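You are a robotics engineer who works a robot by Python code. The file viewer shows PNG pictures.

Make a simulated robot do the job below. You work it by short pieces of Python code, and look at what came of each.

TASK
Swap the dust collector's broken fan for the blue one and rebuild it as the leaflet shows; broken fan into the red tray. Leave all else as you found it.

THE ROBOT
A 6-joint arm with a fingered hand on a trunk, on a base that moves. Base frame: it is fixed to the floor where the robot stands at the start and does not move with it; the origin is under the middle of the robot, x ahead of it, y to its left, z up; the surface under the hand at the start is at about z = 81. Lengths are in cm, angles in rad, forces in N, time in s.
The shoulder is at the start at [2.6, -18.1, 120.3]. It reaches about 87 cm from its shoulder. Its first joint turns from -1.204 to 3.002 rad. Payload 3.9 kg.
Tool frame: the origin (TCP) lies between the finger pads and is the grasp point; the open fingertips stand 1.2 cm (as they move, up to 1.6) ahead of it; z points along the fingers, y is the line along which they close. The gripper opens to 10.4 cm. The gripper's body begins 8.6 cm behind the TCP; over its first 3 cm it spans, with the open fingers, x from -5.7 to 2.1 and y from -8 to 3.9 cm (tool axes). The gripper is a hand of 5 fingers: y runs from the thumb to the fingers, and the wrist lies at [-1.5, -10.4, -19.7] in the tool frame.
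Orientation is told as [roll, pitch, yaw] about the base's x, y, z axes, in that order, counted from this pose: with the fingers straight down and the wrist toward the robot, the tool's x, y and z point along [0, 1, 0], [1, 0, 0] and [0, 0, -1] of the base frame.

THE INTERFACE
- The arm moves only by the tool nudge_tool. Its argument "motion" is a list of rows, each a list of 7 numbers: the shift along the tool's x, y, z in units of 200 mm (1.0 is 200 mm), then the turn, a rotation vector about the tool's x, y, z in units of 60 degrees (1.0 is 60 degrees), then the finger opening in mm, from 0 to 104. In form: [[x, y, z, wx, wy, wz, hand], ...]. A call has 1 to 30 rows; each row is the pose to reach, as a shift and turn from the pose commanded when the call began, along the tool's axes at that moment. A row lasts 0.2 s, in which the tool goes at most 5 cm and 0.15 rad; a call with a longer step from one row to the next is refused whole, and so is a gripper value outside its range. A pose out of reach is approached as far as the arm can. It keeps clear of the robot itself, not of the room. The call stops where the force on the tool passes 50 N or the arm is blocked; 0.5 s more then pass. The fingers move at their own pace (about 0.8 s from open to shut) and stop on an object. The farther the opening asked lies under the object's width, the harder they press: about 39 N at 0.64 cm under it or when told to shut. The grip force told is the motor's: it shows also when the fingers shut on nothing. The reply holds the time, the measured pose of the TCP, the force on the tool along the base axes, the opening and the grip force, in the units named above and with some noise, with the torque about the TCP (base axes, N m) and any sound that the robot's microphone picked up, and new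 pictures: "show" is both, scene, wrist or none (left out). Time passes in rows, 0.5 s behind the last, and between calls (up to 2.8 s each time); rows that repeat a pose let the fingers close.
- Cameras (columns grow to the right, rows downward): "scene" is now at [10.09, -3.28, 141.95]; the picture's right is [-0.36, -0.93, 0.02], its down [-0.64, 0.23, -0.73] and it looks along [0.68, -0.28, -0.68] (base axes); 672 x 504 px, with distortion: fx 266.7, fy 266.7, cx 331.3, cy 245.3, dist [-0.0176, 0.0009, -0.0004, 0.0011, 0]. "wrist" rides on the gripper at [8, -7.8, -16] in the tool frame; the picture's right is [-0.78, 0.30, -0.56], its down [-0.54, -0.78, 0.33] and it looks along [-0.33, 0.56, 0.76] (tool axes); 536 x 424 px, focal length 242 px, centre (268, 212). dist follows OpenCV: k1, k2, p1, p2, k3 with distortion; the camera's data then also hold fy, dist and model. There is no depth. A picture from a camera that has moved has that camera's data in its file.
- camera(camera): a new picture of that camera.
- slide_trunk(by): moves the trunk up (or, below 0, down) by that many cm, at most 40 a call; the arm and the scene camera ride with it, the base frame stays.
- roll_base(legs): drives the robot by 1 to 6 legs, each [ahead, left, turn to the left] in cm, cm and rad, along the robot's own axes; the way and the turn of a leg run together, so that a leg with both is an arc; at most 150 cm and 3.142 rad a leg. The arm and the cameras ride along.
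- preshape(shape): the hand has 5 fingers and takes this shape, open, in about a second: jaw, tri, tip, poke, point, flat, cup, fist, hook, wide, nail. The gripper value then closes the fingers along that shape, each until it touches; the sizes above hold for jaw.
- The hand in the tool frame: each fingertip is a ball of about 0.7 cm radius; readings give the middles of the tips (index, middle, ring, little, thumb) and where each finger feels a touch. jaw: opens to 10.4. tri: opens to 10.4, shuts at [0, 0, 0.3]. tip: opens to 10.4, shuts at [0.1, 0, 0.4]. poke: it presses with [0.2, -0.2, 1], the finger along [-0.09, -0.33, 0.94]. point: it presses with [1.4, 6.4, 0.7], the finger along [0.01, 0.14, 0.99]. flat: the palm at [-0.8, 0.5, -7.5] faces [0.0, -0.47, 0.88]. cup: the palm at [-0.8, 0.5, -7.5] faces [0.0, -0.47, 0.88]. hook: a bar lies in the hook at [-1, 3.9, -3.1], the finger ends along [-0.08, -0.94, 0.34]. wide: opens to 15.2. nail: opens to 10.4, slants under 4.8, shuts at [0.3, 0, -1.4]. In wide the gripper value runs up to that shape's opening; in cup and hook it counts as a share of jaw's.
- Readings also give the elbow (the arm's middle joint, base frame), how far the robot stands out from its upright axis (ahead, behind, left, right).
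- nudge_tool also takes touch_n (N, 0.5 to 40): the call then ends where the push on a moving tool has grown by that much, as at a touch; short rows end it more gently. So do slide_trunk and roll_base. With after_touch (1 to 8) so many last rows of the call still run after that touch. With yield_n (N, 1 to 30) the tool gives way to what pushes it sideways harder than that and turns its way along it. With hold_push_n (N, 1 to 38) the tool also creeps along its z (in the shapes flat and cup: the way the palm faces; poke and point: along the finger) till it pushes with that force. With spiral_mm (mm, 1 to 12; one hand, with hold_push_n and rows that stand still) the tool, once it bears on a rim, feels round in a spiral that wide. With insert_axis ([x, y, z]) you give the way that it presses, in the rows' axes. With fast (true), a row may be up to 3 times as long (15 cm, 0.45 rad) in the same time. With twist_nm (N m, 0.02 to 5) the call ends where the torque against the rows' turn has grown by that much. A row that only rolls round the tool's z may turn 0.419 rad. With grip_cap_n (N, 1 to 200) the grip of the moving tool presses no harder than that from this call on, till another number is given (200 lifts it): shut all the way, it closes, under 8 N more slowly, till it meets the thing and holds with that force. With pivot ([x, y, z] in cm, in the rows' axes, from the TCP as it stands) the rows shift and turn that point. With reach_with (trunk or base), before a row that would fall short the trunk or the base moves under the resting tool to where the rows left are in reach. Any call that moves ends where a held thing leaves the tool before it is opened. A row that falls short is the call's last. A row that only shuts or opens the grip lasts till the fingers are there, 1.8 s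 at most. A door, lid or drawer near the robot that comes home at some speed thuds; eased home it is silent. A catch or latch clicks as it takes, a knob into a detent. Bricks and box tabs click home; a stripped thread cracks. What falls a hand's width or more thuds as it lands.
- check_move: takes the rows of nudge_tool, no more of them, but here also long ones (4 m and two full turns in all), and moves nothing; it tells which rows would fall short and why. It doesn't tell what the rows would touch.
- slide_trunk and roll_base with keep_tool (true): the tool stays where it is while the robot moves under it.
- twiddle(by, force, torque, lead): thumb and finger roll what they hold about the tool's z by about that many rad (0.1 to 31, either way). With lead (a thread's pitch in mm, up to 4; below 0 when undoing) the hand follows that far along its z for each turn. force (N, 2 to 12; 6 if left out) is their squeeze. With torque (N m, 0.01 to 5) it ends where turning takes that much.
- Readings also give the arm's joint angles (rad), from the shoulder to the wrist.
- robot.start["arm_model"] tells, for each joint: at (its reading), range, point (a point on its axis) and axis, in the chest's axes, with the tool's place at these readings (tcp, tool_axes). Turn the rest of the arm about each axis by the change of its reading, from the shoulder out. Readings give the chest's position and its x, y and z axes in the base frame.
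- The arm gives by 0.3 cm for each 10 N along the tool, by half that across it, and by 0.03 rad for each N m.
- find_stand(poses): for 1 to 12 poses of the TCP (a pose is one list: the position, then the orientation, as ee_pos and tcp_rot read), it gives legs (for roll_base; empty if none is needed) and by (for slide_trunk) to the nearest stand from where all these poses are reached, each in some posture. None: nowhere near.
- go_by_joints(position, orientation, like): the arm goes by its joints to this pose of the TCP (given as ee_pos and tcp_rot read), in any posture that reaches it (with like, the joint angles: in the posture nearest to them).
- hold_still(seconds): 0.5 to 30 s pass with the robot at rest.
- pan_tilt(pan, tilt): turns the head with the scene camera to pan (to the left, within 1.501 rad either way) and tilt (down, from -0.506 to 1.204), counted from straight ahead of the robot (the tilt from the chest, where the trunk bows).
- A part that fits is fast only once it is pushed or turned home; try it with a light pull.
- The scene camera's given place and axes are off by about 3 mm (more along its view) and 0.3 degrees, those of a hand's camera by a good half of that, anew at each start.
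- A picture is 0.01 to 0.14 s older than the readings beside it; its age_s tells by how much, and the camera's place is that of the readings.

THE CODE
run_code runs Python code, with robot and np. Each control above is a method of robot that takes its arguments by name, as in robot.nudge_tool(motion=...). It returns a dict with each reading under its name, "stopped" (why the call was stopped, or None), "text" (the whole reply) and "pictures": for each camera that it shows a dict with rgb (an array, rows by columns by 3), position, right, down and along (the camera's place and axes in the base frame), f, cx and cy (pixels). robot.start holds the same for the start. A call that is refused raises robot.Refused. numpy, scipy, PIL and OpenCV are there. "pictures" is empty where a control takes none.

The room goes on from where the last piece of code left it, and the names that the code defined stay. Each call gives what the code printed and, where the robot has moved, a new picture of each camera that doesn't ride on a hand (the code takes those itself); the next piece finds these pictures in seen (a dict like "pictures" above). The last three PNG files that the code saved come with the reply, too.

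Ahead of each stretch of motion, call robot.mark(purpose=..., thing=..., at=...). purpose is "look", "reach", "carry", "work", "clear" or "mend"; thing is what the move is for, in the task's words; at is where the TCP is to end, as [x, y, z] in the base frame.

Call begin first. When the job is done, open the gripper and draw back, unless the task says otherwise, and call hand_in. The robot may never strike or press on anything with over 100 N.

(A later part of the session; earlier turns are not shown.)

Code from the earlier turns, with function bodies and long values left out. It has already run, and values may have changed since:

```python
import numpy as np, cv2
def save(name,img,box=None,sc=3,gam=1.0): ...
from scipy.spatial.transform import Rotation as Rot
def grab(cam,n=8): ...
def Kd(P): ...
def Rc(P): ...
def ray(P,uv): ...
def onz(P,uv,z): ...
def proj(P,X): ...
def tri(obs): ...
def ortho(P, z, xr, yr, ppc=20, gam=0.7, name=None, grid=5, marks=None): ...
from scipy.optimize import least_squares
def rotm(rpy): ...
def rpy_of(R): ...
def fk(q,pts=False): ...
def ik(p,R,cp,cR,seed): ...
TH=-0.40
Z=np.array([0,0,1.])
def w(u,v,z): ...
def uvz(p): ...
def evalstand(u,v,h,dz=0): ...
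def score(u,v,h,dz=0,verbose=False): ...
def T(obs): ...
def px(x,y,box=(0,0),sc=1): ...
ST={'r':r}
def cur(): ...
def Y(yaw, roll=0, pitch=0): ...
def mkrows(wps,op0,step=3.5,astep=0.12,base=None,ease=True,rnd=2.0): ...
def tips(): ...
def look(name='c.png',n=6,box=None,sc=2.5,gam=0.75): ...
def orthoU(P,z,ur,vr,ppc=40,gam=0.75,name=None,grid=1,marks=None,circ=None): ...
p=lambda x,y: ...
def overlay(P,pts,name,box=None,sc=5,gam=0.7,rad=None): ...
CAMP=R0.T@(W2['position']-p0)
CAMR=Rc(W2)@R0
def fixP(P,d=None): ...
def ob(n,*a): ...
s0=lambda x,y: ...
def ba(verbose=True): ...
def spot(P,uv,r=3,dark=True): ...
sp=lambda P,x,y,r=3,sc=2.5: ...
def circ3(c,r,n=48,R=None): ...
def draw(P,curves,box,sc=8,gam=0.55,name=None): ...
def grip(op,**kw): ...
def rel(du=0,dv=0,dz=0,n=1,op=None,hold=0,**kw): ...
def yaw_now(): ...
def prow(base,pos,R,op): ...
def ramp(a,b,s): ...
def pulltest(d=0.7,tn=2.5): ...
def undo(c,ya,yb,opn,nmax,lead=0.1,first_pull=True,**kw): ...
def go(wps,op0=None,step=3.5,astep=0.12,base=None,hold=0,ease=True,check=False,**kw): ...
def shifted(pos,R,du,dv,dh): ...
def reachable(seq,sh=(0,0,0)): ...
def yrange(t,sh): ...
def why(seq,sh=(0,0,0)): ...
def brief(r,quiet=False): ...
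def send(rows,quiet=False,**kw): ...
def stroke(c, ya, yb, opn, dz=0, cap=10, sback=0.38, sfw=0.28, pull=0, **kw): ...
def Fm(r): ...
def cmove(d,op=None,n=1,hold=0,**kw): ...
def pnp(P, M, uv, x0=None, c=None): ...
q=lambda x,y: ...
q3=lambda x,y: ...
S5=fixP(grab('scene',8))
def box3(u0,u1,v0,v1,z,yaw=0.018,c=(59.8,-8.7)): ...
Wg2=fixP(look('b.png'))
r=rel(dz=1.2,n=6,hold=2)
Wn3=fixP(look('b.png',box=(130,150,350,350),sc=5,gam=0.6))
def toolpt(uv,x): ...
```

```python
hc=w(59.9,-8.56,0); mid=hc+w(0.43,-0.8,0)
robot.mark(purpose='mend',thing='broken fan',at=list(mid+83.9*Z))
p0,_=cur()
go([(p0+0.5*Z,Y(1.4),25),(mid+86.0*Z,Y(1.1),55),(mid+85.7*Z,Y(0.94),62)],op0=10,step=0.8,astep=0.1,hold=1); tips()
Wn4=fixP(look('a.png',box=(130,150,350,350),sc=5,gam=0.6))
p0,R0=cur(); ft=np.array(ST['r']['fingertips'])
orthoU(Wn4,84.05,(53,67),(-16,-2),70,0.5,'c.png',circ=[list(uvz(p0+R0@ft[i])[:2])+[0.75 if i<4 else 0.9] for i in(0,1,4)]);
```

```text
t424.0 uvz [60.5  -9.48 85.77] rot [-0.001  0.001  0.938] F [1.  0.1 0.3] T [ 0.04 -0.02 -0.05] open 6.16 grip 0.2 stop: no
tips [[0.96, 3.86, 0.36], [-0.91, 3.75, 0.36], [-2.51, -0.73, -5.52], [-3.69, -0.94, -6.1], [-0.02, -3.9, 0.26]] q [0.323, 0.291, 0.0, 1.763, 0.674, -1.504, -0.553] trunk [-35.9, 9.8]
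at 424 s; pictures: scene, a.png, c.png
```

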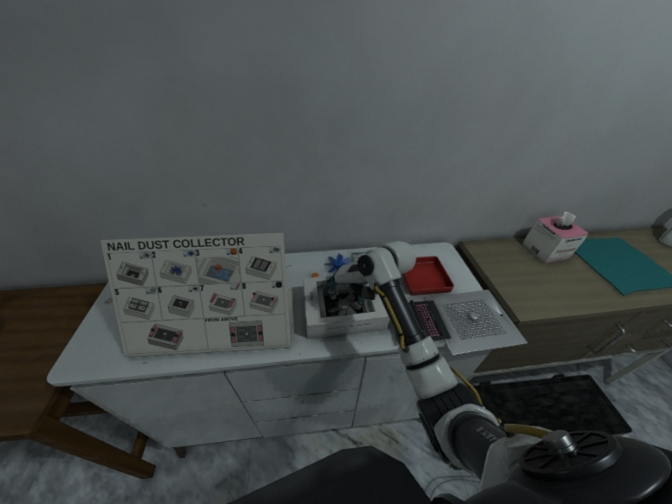

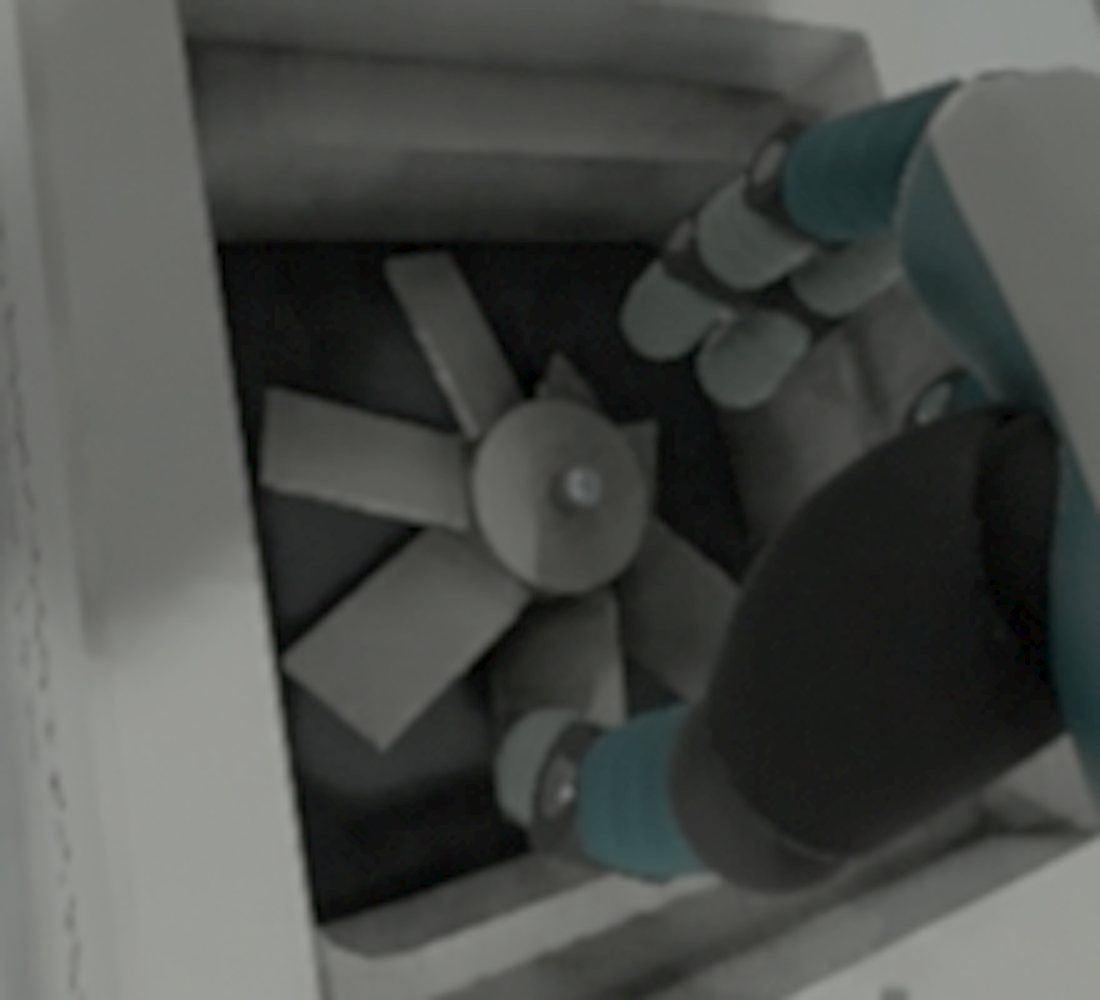

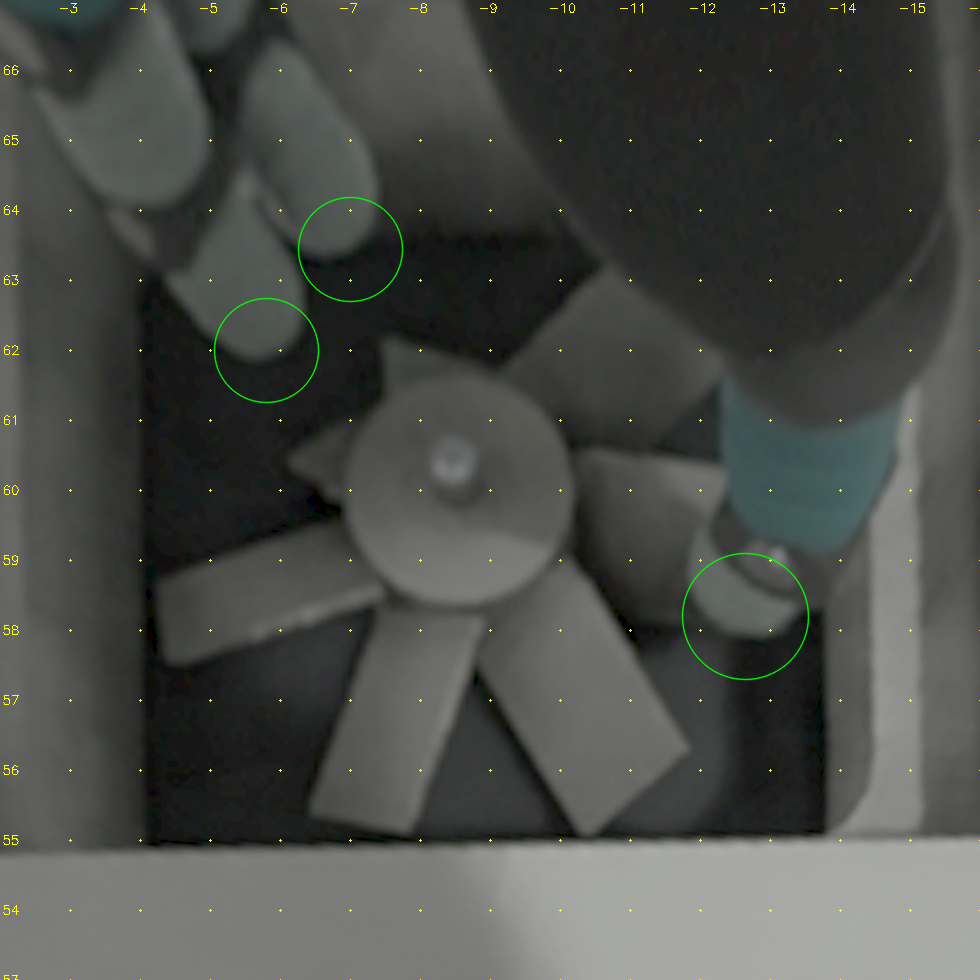

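```python
m=w(60.15,-9.27,0)
go([(m+85.3*Z,Y(0.85),62)],step=0.5)
p0,_=cur()
r=go([(m+85.0*Z,Y(0.85),62),(m+83.8*Z,Y(0.85),62)],step=0.3,ease=False,touch_n=2.5)
r=grip(0,grip_cap_n=8,n=4); tips()
Wn5=fixP(look('a.png',box=(130,150,350,350),sc=5,gam=0.6))
```

```text
t425.0 uvz [60.34 -9.18 85.15] rot [ 0.    -0.002  0.853] F [ 0.1  0.1 -0.6] T [-0.02  0.05  0.04] open 6.18 grip 0.1 stop: no
t426.3 uvz [59.93 -9.3  83.72] rot [0.002 0.    0.853] F [ 0.4 -0.8  0.2] T [ 0.    0.   -0.04] open 6.18 grip 0.1 stop: no
t428.1 uvz [59.89 -9.39 83.84] rot [0.    0.    0.853] Fm [0.2 0.1 0.1] T [0.01 0.   0.02] open 4.31 grip 0.1 stop: no
   | touch: [[0.76, 2.99, 0.3], [-0.83, 2.77, 0.01], -, -, [-0.02, -2.52, 0.56]]
tips [[0.91, 3.56, 0.43], [-0.83, 3.21, 0.42], [-2.51, -0.73, -5.52], [-3.69, -0.94, -6.1], [0.02, -2.58, 0.38]] q [0.272, 0.262, 0.0, 1.77, 0.6, -1.443, -0.496] trunk [-35.9, 9.8]
at 428 s; pictures: scene, a.png
```

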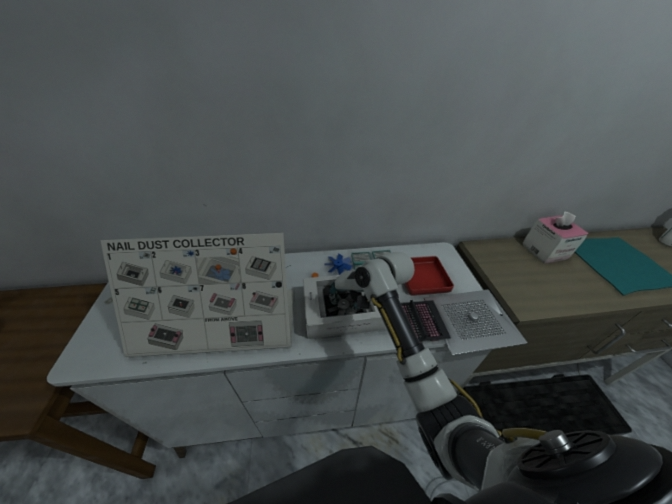

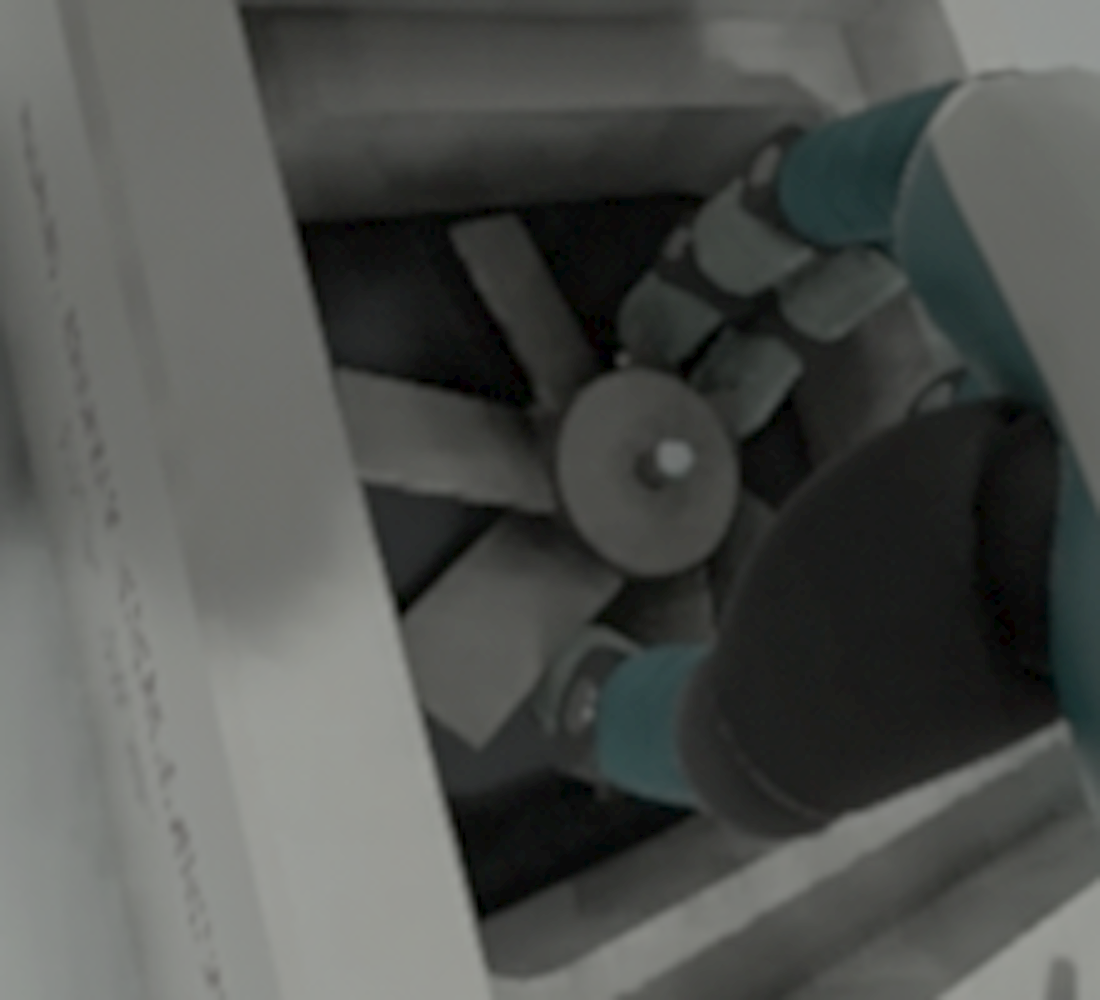

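```python
r=grip(0,grip_cap_n=10,n=5); tips()
```

```text
t429.6 uvz [59.78 -9.43 83.71] rot [0.004 0.009 0.846] Fm [-2.4 -2.4  0.8] T [-0.04  0.14  0.  ] open 4.02 grip 10.1 stop: no
   | touch: [[0.68, 3.18, 0.1], [-0.92, 2.82, -0.14], -, -, [-0.15, -2.25, 0.41]]
tips [[0.91, 3.56, 0.43], [-0.81, 3.03, 0.41], [-2.61, -0.68, -6.03], [-3.5, -0.85, -6.61], [0.05, -2.17, 0.25]] q [0.272, 0.26, 0.0, 1.768, 0.59, -1.449, -0.489] trunk [-35.9, 9.8]
at 430 s; pictures: scene
```

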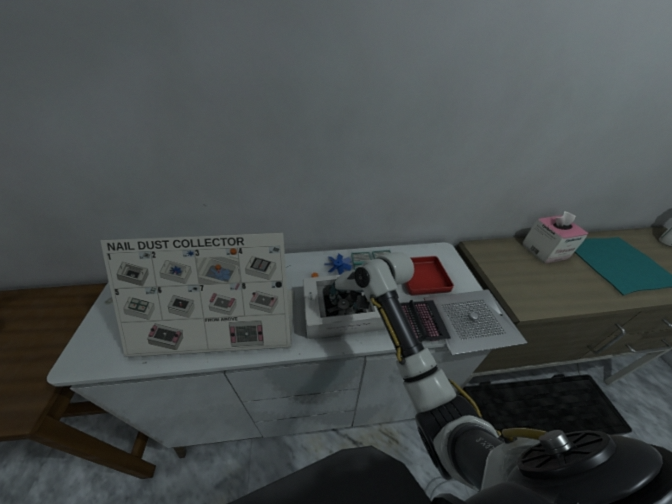

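```python
robot.mark(purpose='work',thing='broken fan',at=list(w(59.75,-9.5,87)))
p0,R0=cur(); pc=w(59.88,-9.33,83.78); base=(pc,Y(0.853))
r=go([(pc+w(-0.12,-0.12,0.1),Y(0.853),0),(pc+w(-0.15,-0.15,3.2),Y(0.853),0)],base=base,step=0.35,ease=False,touch_n=9); tips()
Wn6=fixP(look('a.png',box=(130,150,350,350),sc=5,gam=0.6))
```

```text
t432.1 uvz [59.91 -9.55 86.94] rot [0.002 0.002 0.844] F [-0.3 -0.3  0. ] T [ 0.03  0.   -0.01] open 3.86 grip 9.9 stop: no
   | touch: [[0.83, 3.38, -0.3], [-0.47, 2.34, 0.36], -, -, [-0.01, -1.58, 0.45]]
tips [[0.89, 3.7, 0.42], [-0.76, 2.69, 0.29], [-2.52, -0.52, -6.48], [-3.76, -0.53, -7.14], [0.02, -1.68, 0.18]] q [0.295, 0.286, 0.0, 1.843, 0.616, -1.52, -0.435] trunk [-35.9, 9.8]
at 432 s; pictures: scene, a.png
```

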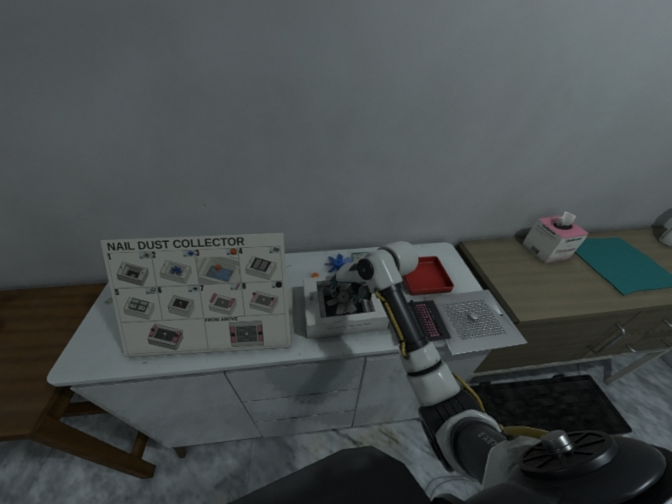

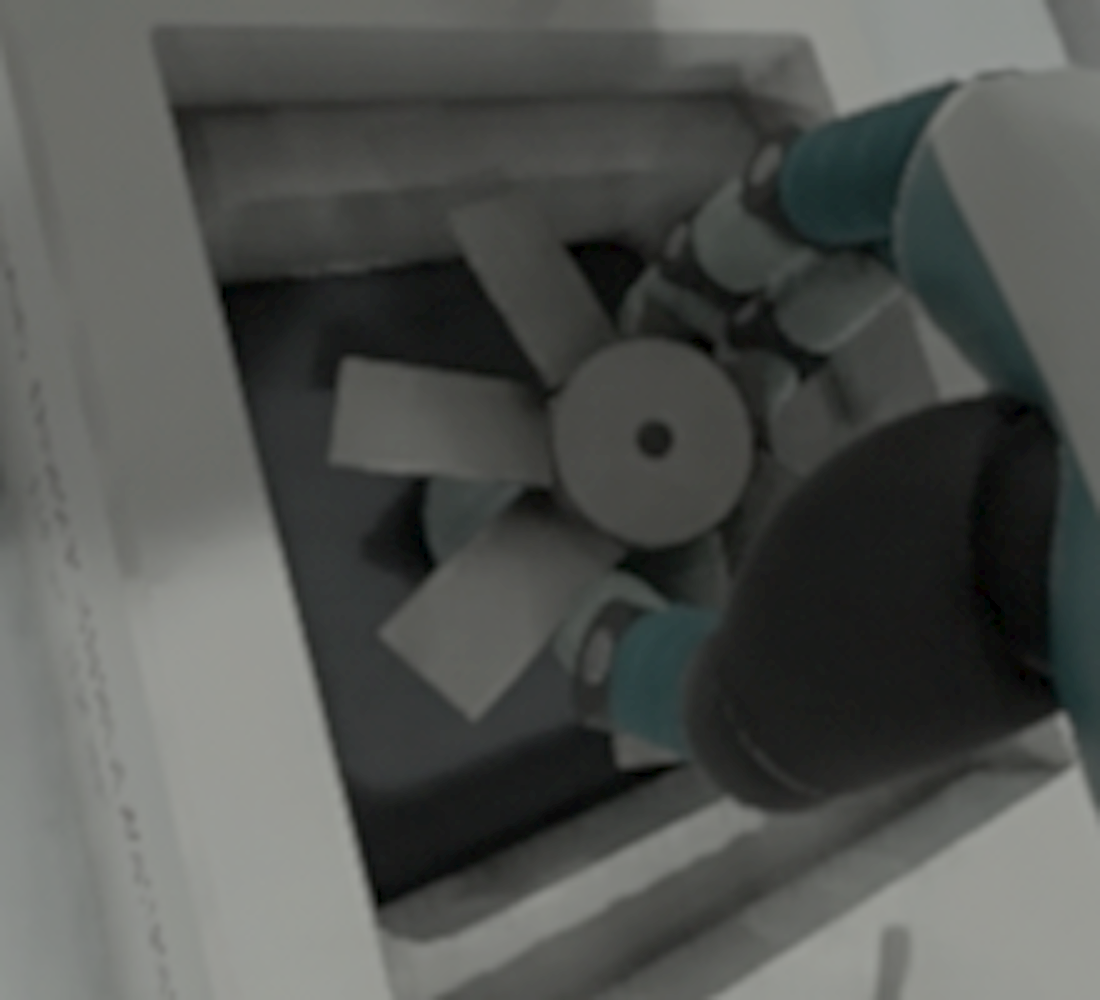

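```python
orthoU(S5,83.7,(58,82),(-48,-25),30,0.7,'c.png')
robot.mark(purpose='carry',thing='broken fan',at=list(w(68.7,-37.1,84.5)))
go([(w(59.6,-9.5,92),Y(0.84),0),(w(62,-12,95.2),Y(0.8),0),(w(68,-30,94.5),Y(0.55),0),(w(68.7,-37.1,91),Y(0.5),0),(w(68.7,-37.1,87.5),Y(0.5),0)],step=2.8)
Wn7=fixP(look('a.png',gam=0.65))
orthoU(Wn7,83.7,(58,82),(-48,-25),30,0.7,'b.png');
```

```text
t436.0 uvz [ 68.8  -36.99  87.64] rot [0.001 0.002 0.507] F [-0.7 -0.3 -0.4] T [-0.01 -0.    0.01] open 3.86 grip 9.5 stop: no
   | touch: [[0.71, 3.48, -0.27], [-0.53, 2.29, 0.35], -, -, [-0.07, -1.56, 0.48]]
at 436 s; pictures: scene, c.png, a.png, b.png
```

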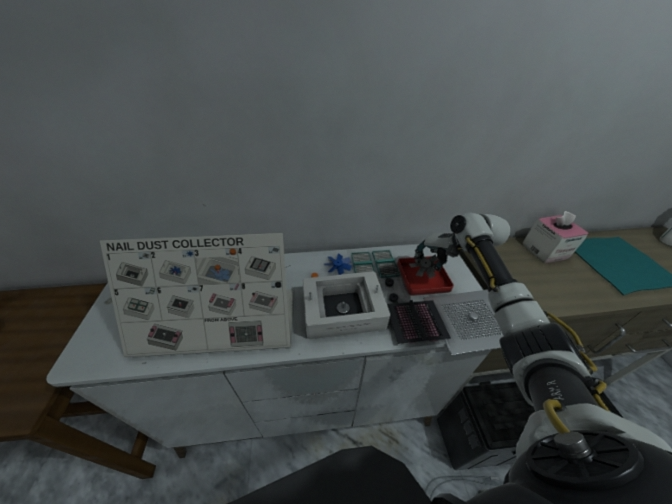

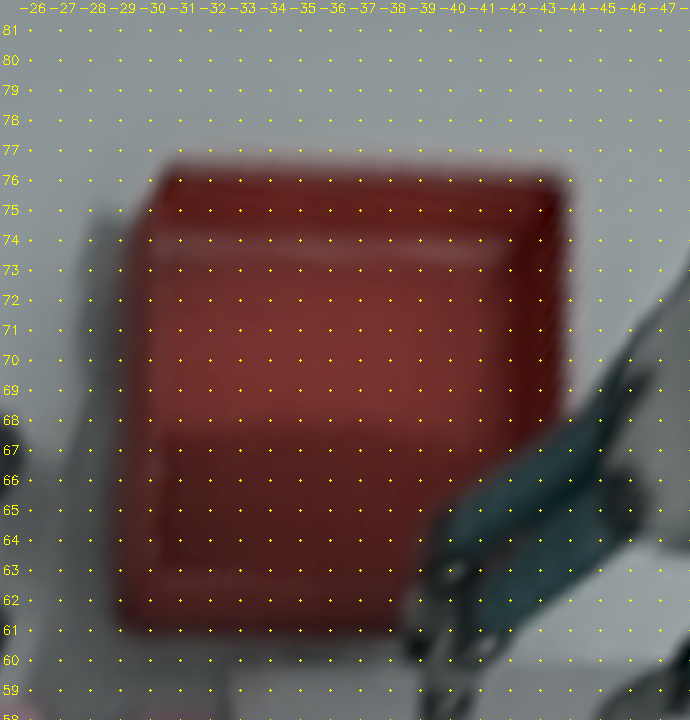

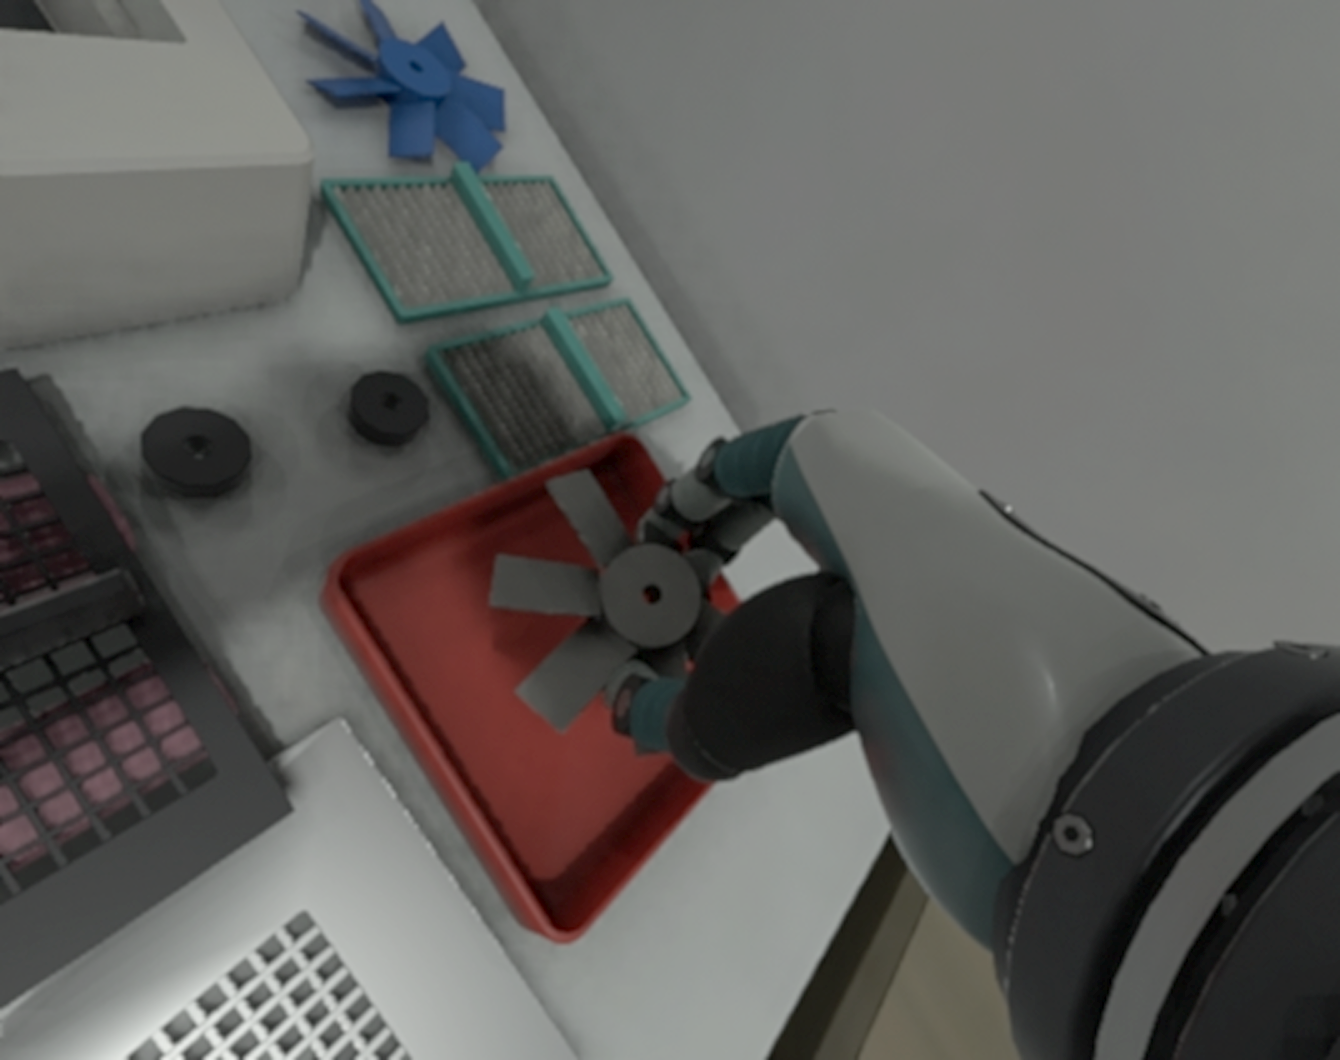

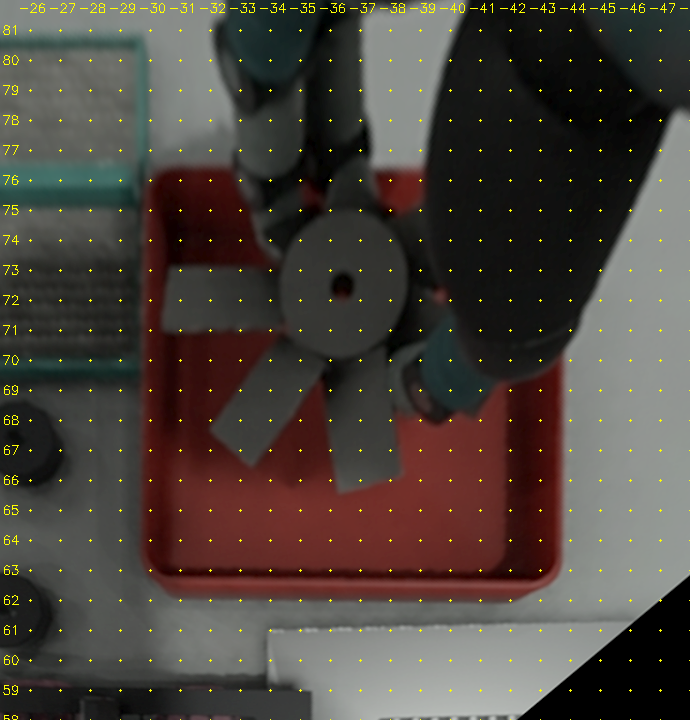

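```python
r=rel(dv=-0.2,dz=-5.2,n=12,touch_n=2)
robot.mark(purpose='clear',thing='broken fan',at=list(w(68.8,-37.2,90)))
rel(dz=0.0,op=66,n=4,hold=2); tips()
Wn8=fixP(look('a.png',box=(130,150,350,350),sc=5,gam=0.6))
```

```text
t439.0 uvz [ 68.64 -37.18  83.07] rot [0.003 0.002 0.507] F [0.3 0.5 0.1] T [-0.01  0.01  0.03] open 3.89 grip 10.1 stop: stopped in row 12: the force on the tool changed by as much 
   | touch: [[0.71, 3.5, -0.39], [-0.54, 2.27, 0.28], -, -, [0.0, -1.58, 0.36]]
t441.2 uvz [ 68.62 -37.21  83.08] rot [0.001 0.002 0.507] Fm [0.4 0.1 0.1] T [-0.    0.03 -0.02] open 6.66 grip 0.0 stop: no
tips [[0.82, 3.97, 0.42], [-0.75, 3.98, 0.33], [-2.5, -0.69, -5.47], [-3.58, -0.82, -6.17], [-0.04, -4.11, 0.28]] q [0.496, 0.745, 0.0, 1.077, 1.025, -1.126, -0.656] trunk [-35.9, 9.8]
at 441 s; pictures: scene, a.png
```

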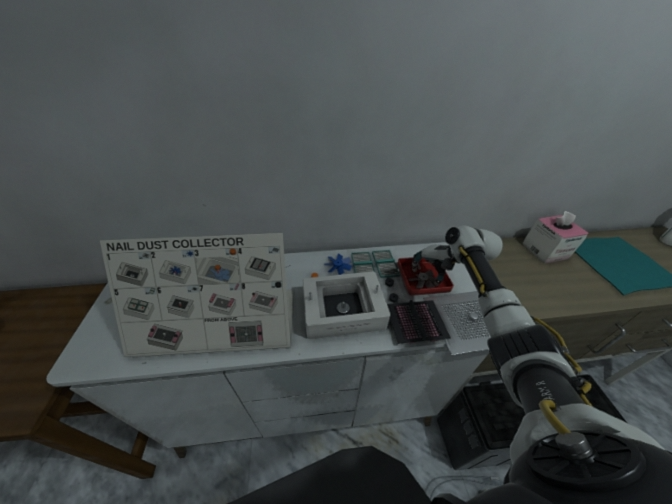

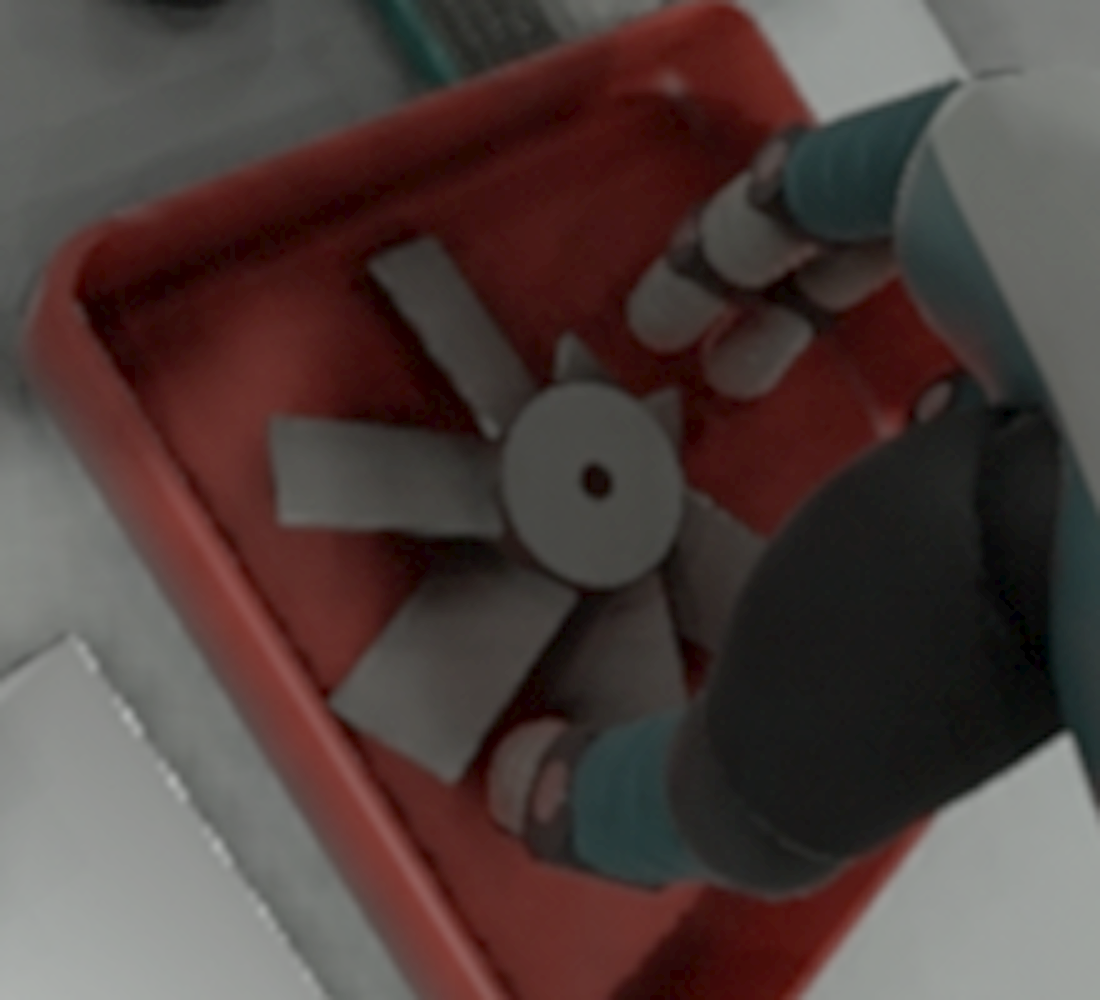

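```python
def fanmodel(c,phi,Rf=None,R=4.75,hw=0.9,d0=0.08,d1=1.2):
    # c: middle of the hub's top; returns curves
    Rf=np.eye(3) if Rf is None else Rf; cs=[]
    for k in range(7):
        a=TH+phi+k*2*np.pi/7; e=np.array([np.cos(a),np.sin(a),0]); t=np.array([-np.sin(a),np.cos(a),0])
        cs.append(c+np.array([1.35*e+hw*t-d0*Z,R*e+hw*t-d0*Z,R*e-hw*t-d1*Z,1.35*e-hw*t-d1*Z])@Rf.T)
    cs.append(c+circ3(np.zeros(3),1.62)@Rf.T); cs.append(c+circ3(np.zeros(3),0.3)@Rf.T)
    return cs
# tips in Wg2: (high corner, low corner), going counter-clockwise
tg=[((341,327),(392,357)),((203,376),(249,362)),((178,519),(171,474)),((329,619),(259,603)),((476,593),(424,620)),((525,484),(511,537)),((471,381),(494,431))]
def fitfan(P,tg,hole,x0,free=False):
    def unpack(x): return x[:3],x[3],Rot.from_rotvec([x[4],x[5],0]).as_matrix()
    def f(x):
        c,phi,Rf=unpack(x); cs=fanmodel(c,phi,Rf,*(x[6:] if free else FP)); res=[proj(P,c)[0]-hole]
        for k,(h,l) in enumerate(tg):
            if h is not None: res.append(proj(P,cs[k][1])[0]-h)
            if l is not None: res.append(proj(P,cs[k][2])[0]-l)
        if free: res.append([(x[2]-82.8)*30,x[4]*300,x[5]*300])
        return np.concatenate(res)
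    r=least_squares(f,np.r_[x0,FP] if free else x0); return r.x,np.abs(r.fun).max()
FP=np.array([4.75,0.9,0.08,1.2])
x,e=fitfan(Wg2,[(p(*a),p(*b_)) for a,b_ in tg],p(376,461),np.r_[w(78,-9.85,82.8),-0.35,0,0],free=True)
print(uvz(x[:3]),np.degrees(x[3]),x[4:],e); FP=x[6:]; BC=x[:3]; BPH=x[3]
draw(Wg2,fanmodel(BC,BPH,None,*FP),(55,120,225,260),7,0.55,'a.png')
draw(Wn7,fanmodel(BC,BPH,None,*FP),(110,0,215,80),10,0.55,'b.png');
```

```text
[78.133 -9.8   82.8  ] 33.1024406562343 [-0.     0.     4.706  0.813  0.385  1.323] 1.9576478711152845
at 441 s; pictures: a.png, b.png
```

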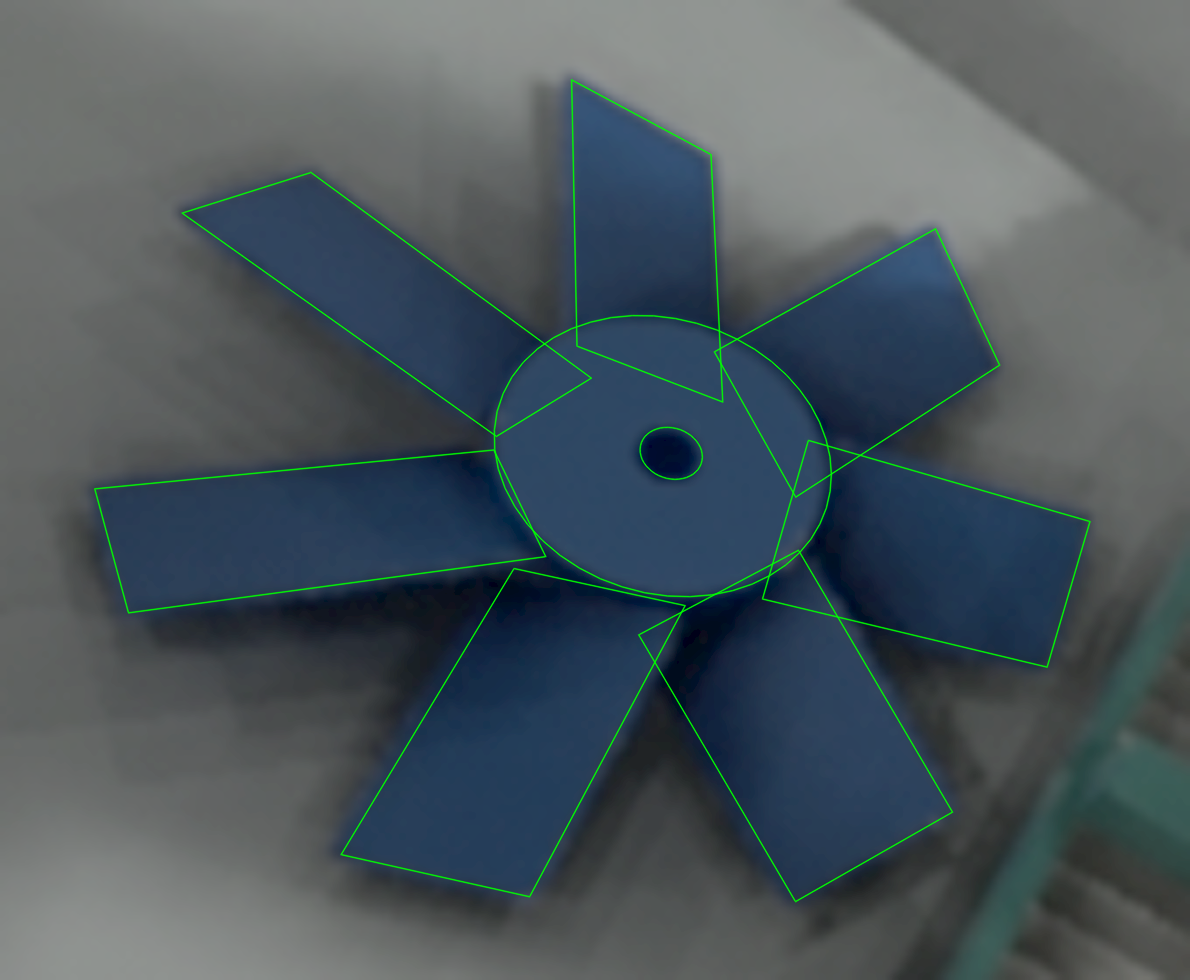

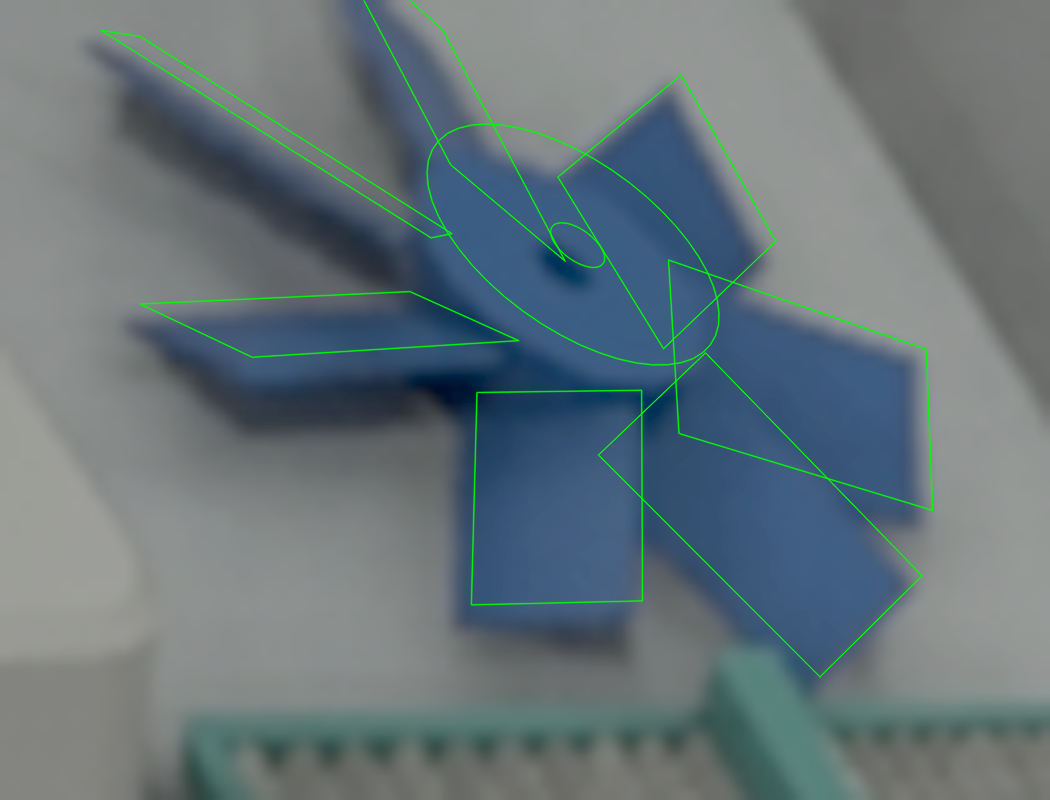

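```python
BC=w(78.13,-9.8,82.65); yb=0.39
xdir=lambda y: w(-np.sin(y),np.cos(y),0); ydir=lambda y: w(np.cos(y),np.sin(y),0)
BT=BC-0.75*xdir(yb); BT[2]=82.35
go([(w(68.6,-37.2,87),Y(0.5),66),(w(70,-34,90),Y(0.48),70)],step=2.5,ease=False,check=True)
robot.mark(purpose='reach',thing='blue fan',at=list(BT))
go([(w(68.6,-37.2,87.5),Y(0.5),66),(w(72,-28,90.5),Y(0.45),75),(w(77.5,-13,89),Y(yb),90),(BT+3.2*Z,Y(yb),95)])
brief(robot.preshape(shape='tip')); ST['op']=104
Wb0=fixP(look('b.png',gam=0.65))
draw(Wb0,fanmodel(BC,BPH,None,*FP),(150,170,330,340),6,0.55,'a.png');
```

```text
4 every row is in reach
t444.3 uvz [ 78.31 -10.4   85.31] rot [-0.003  0.     0.393] F [0.2 0.2 0.2] T [ 0.01 -0.03 -0.02] open 9.65 grip 0.0 stop: no
t445.2 uvz [ 78.3  -10.41  85.3 ] rot [-0.003  0.     0.393] F [-0.2  0.7 -0.1] T [ 0.   -0.01 -0.01] open 9.75 grip 0.1 stop: no
at 445 s; pictures: scene, b.png, a.png
```

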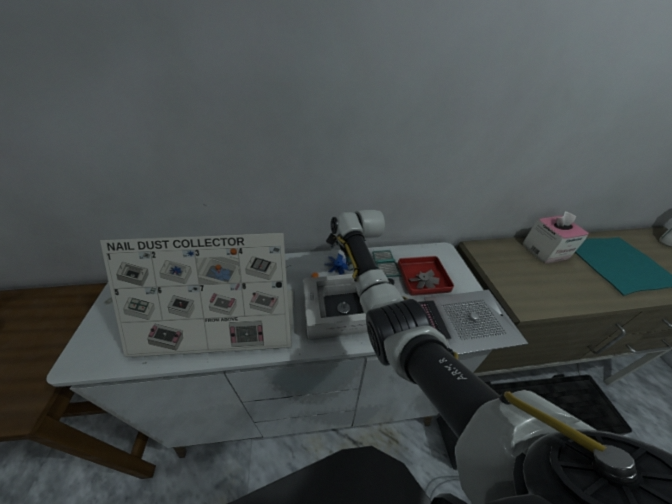

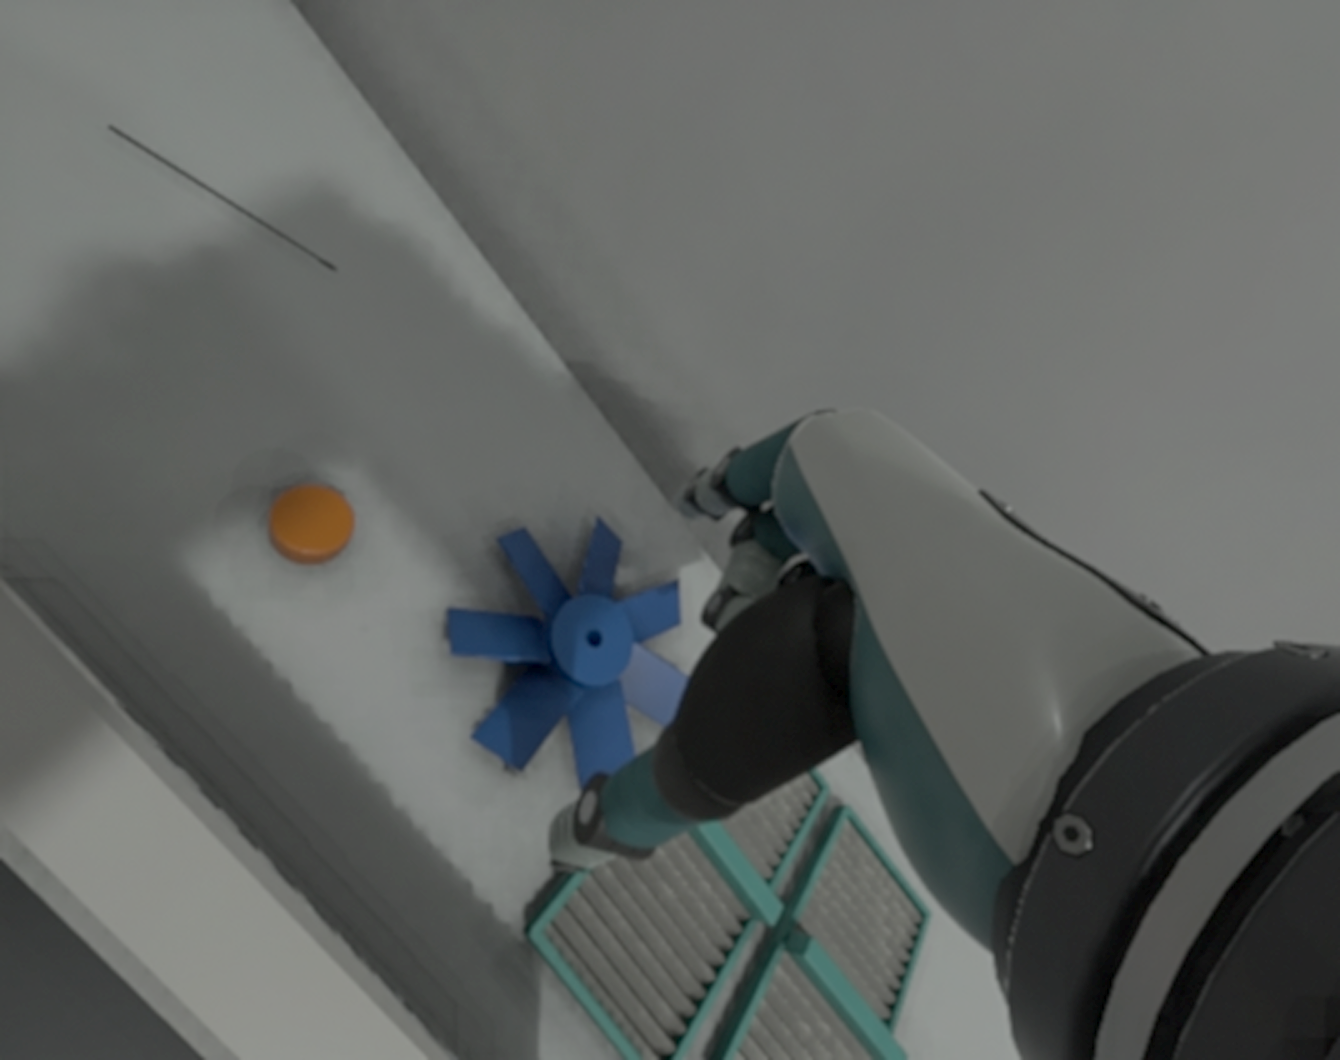

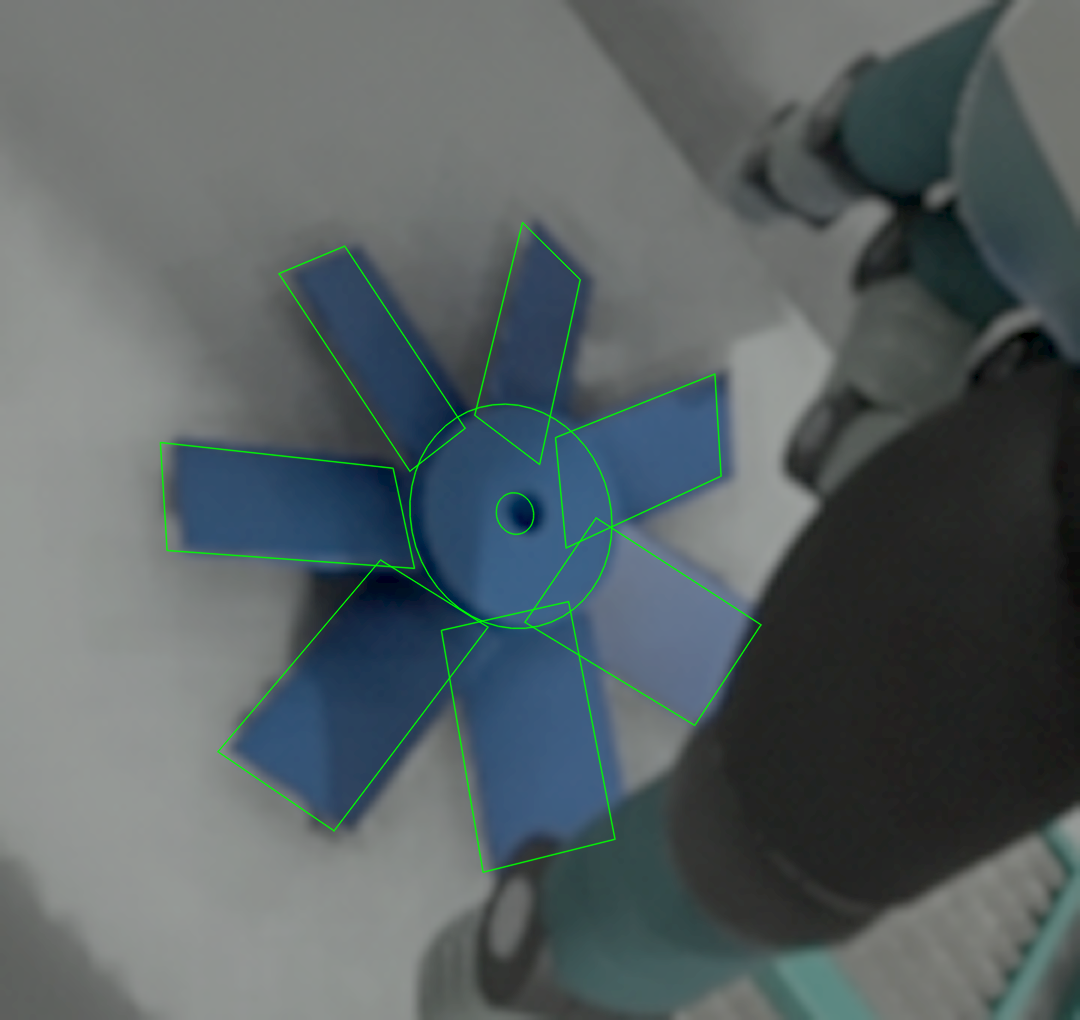

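```python
BC=onz(Wb0,p(594,638),82.7); print(uvz(BC))
BT=BC-0.75*xdir(yb); BT[2]=82.3
go([(BT+1.8*Z,Y(yb),72)],step=0.5,op0=100,hold=1)
r=go([(BT+1.2*Z,Y(yb),72),(BT-0.15*Z,Y(yb),72)],step=0.35,ease=False,touch_n=2); tips()
Wb1=fixP(look('a.png',box=(150,170,330,340),sc=6,gam=0.6))
```

```text
[78.26  -9.898 82.7  ]
t447.0 uvz [ 78.71 -10.76  84.33] rot [0.001 0.003 0.383] F [ 0.8  0.7 -0.6] T [-0.   -0.02  0.01] open 7.03 grip 0.0 stop: no
t449.3 uvz [ 78.85 -10.54  82.09] rot [-0.004 -0.006  0.391] F [0.3 0.5 1.3] T [-0.02  0.01 -0.03] open 7.39 grip 0.1 stop: stopped in row 7: the force on the tool changed by as much a
   | touch: [[0.34, 4.79, 1.22], -, -, -, [0.34, -4.96, 1.17]]
tips [[0.01, 4.34, 0.41], [-0.94, -0.38, -4.74], [-2.48, -0.76, -5.58], [-3.68, -0.83, -6.11], [0.06, -4.42, 0.35]] q [0.876, 0.159, 0.0, 0.719, 0.293, -0.946, -0.325] trunk [-35.9, 9.8]
at 449 s; pictures: scene, a.png
```

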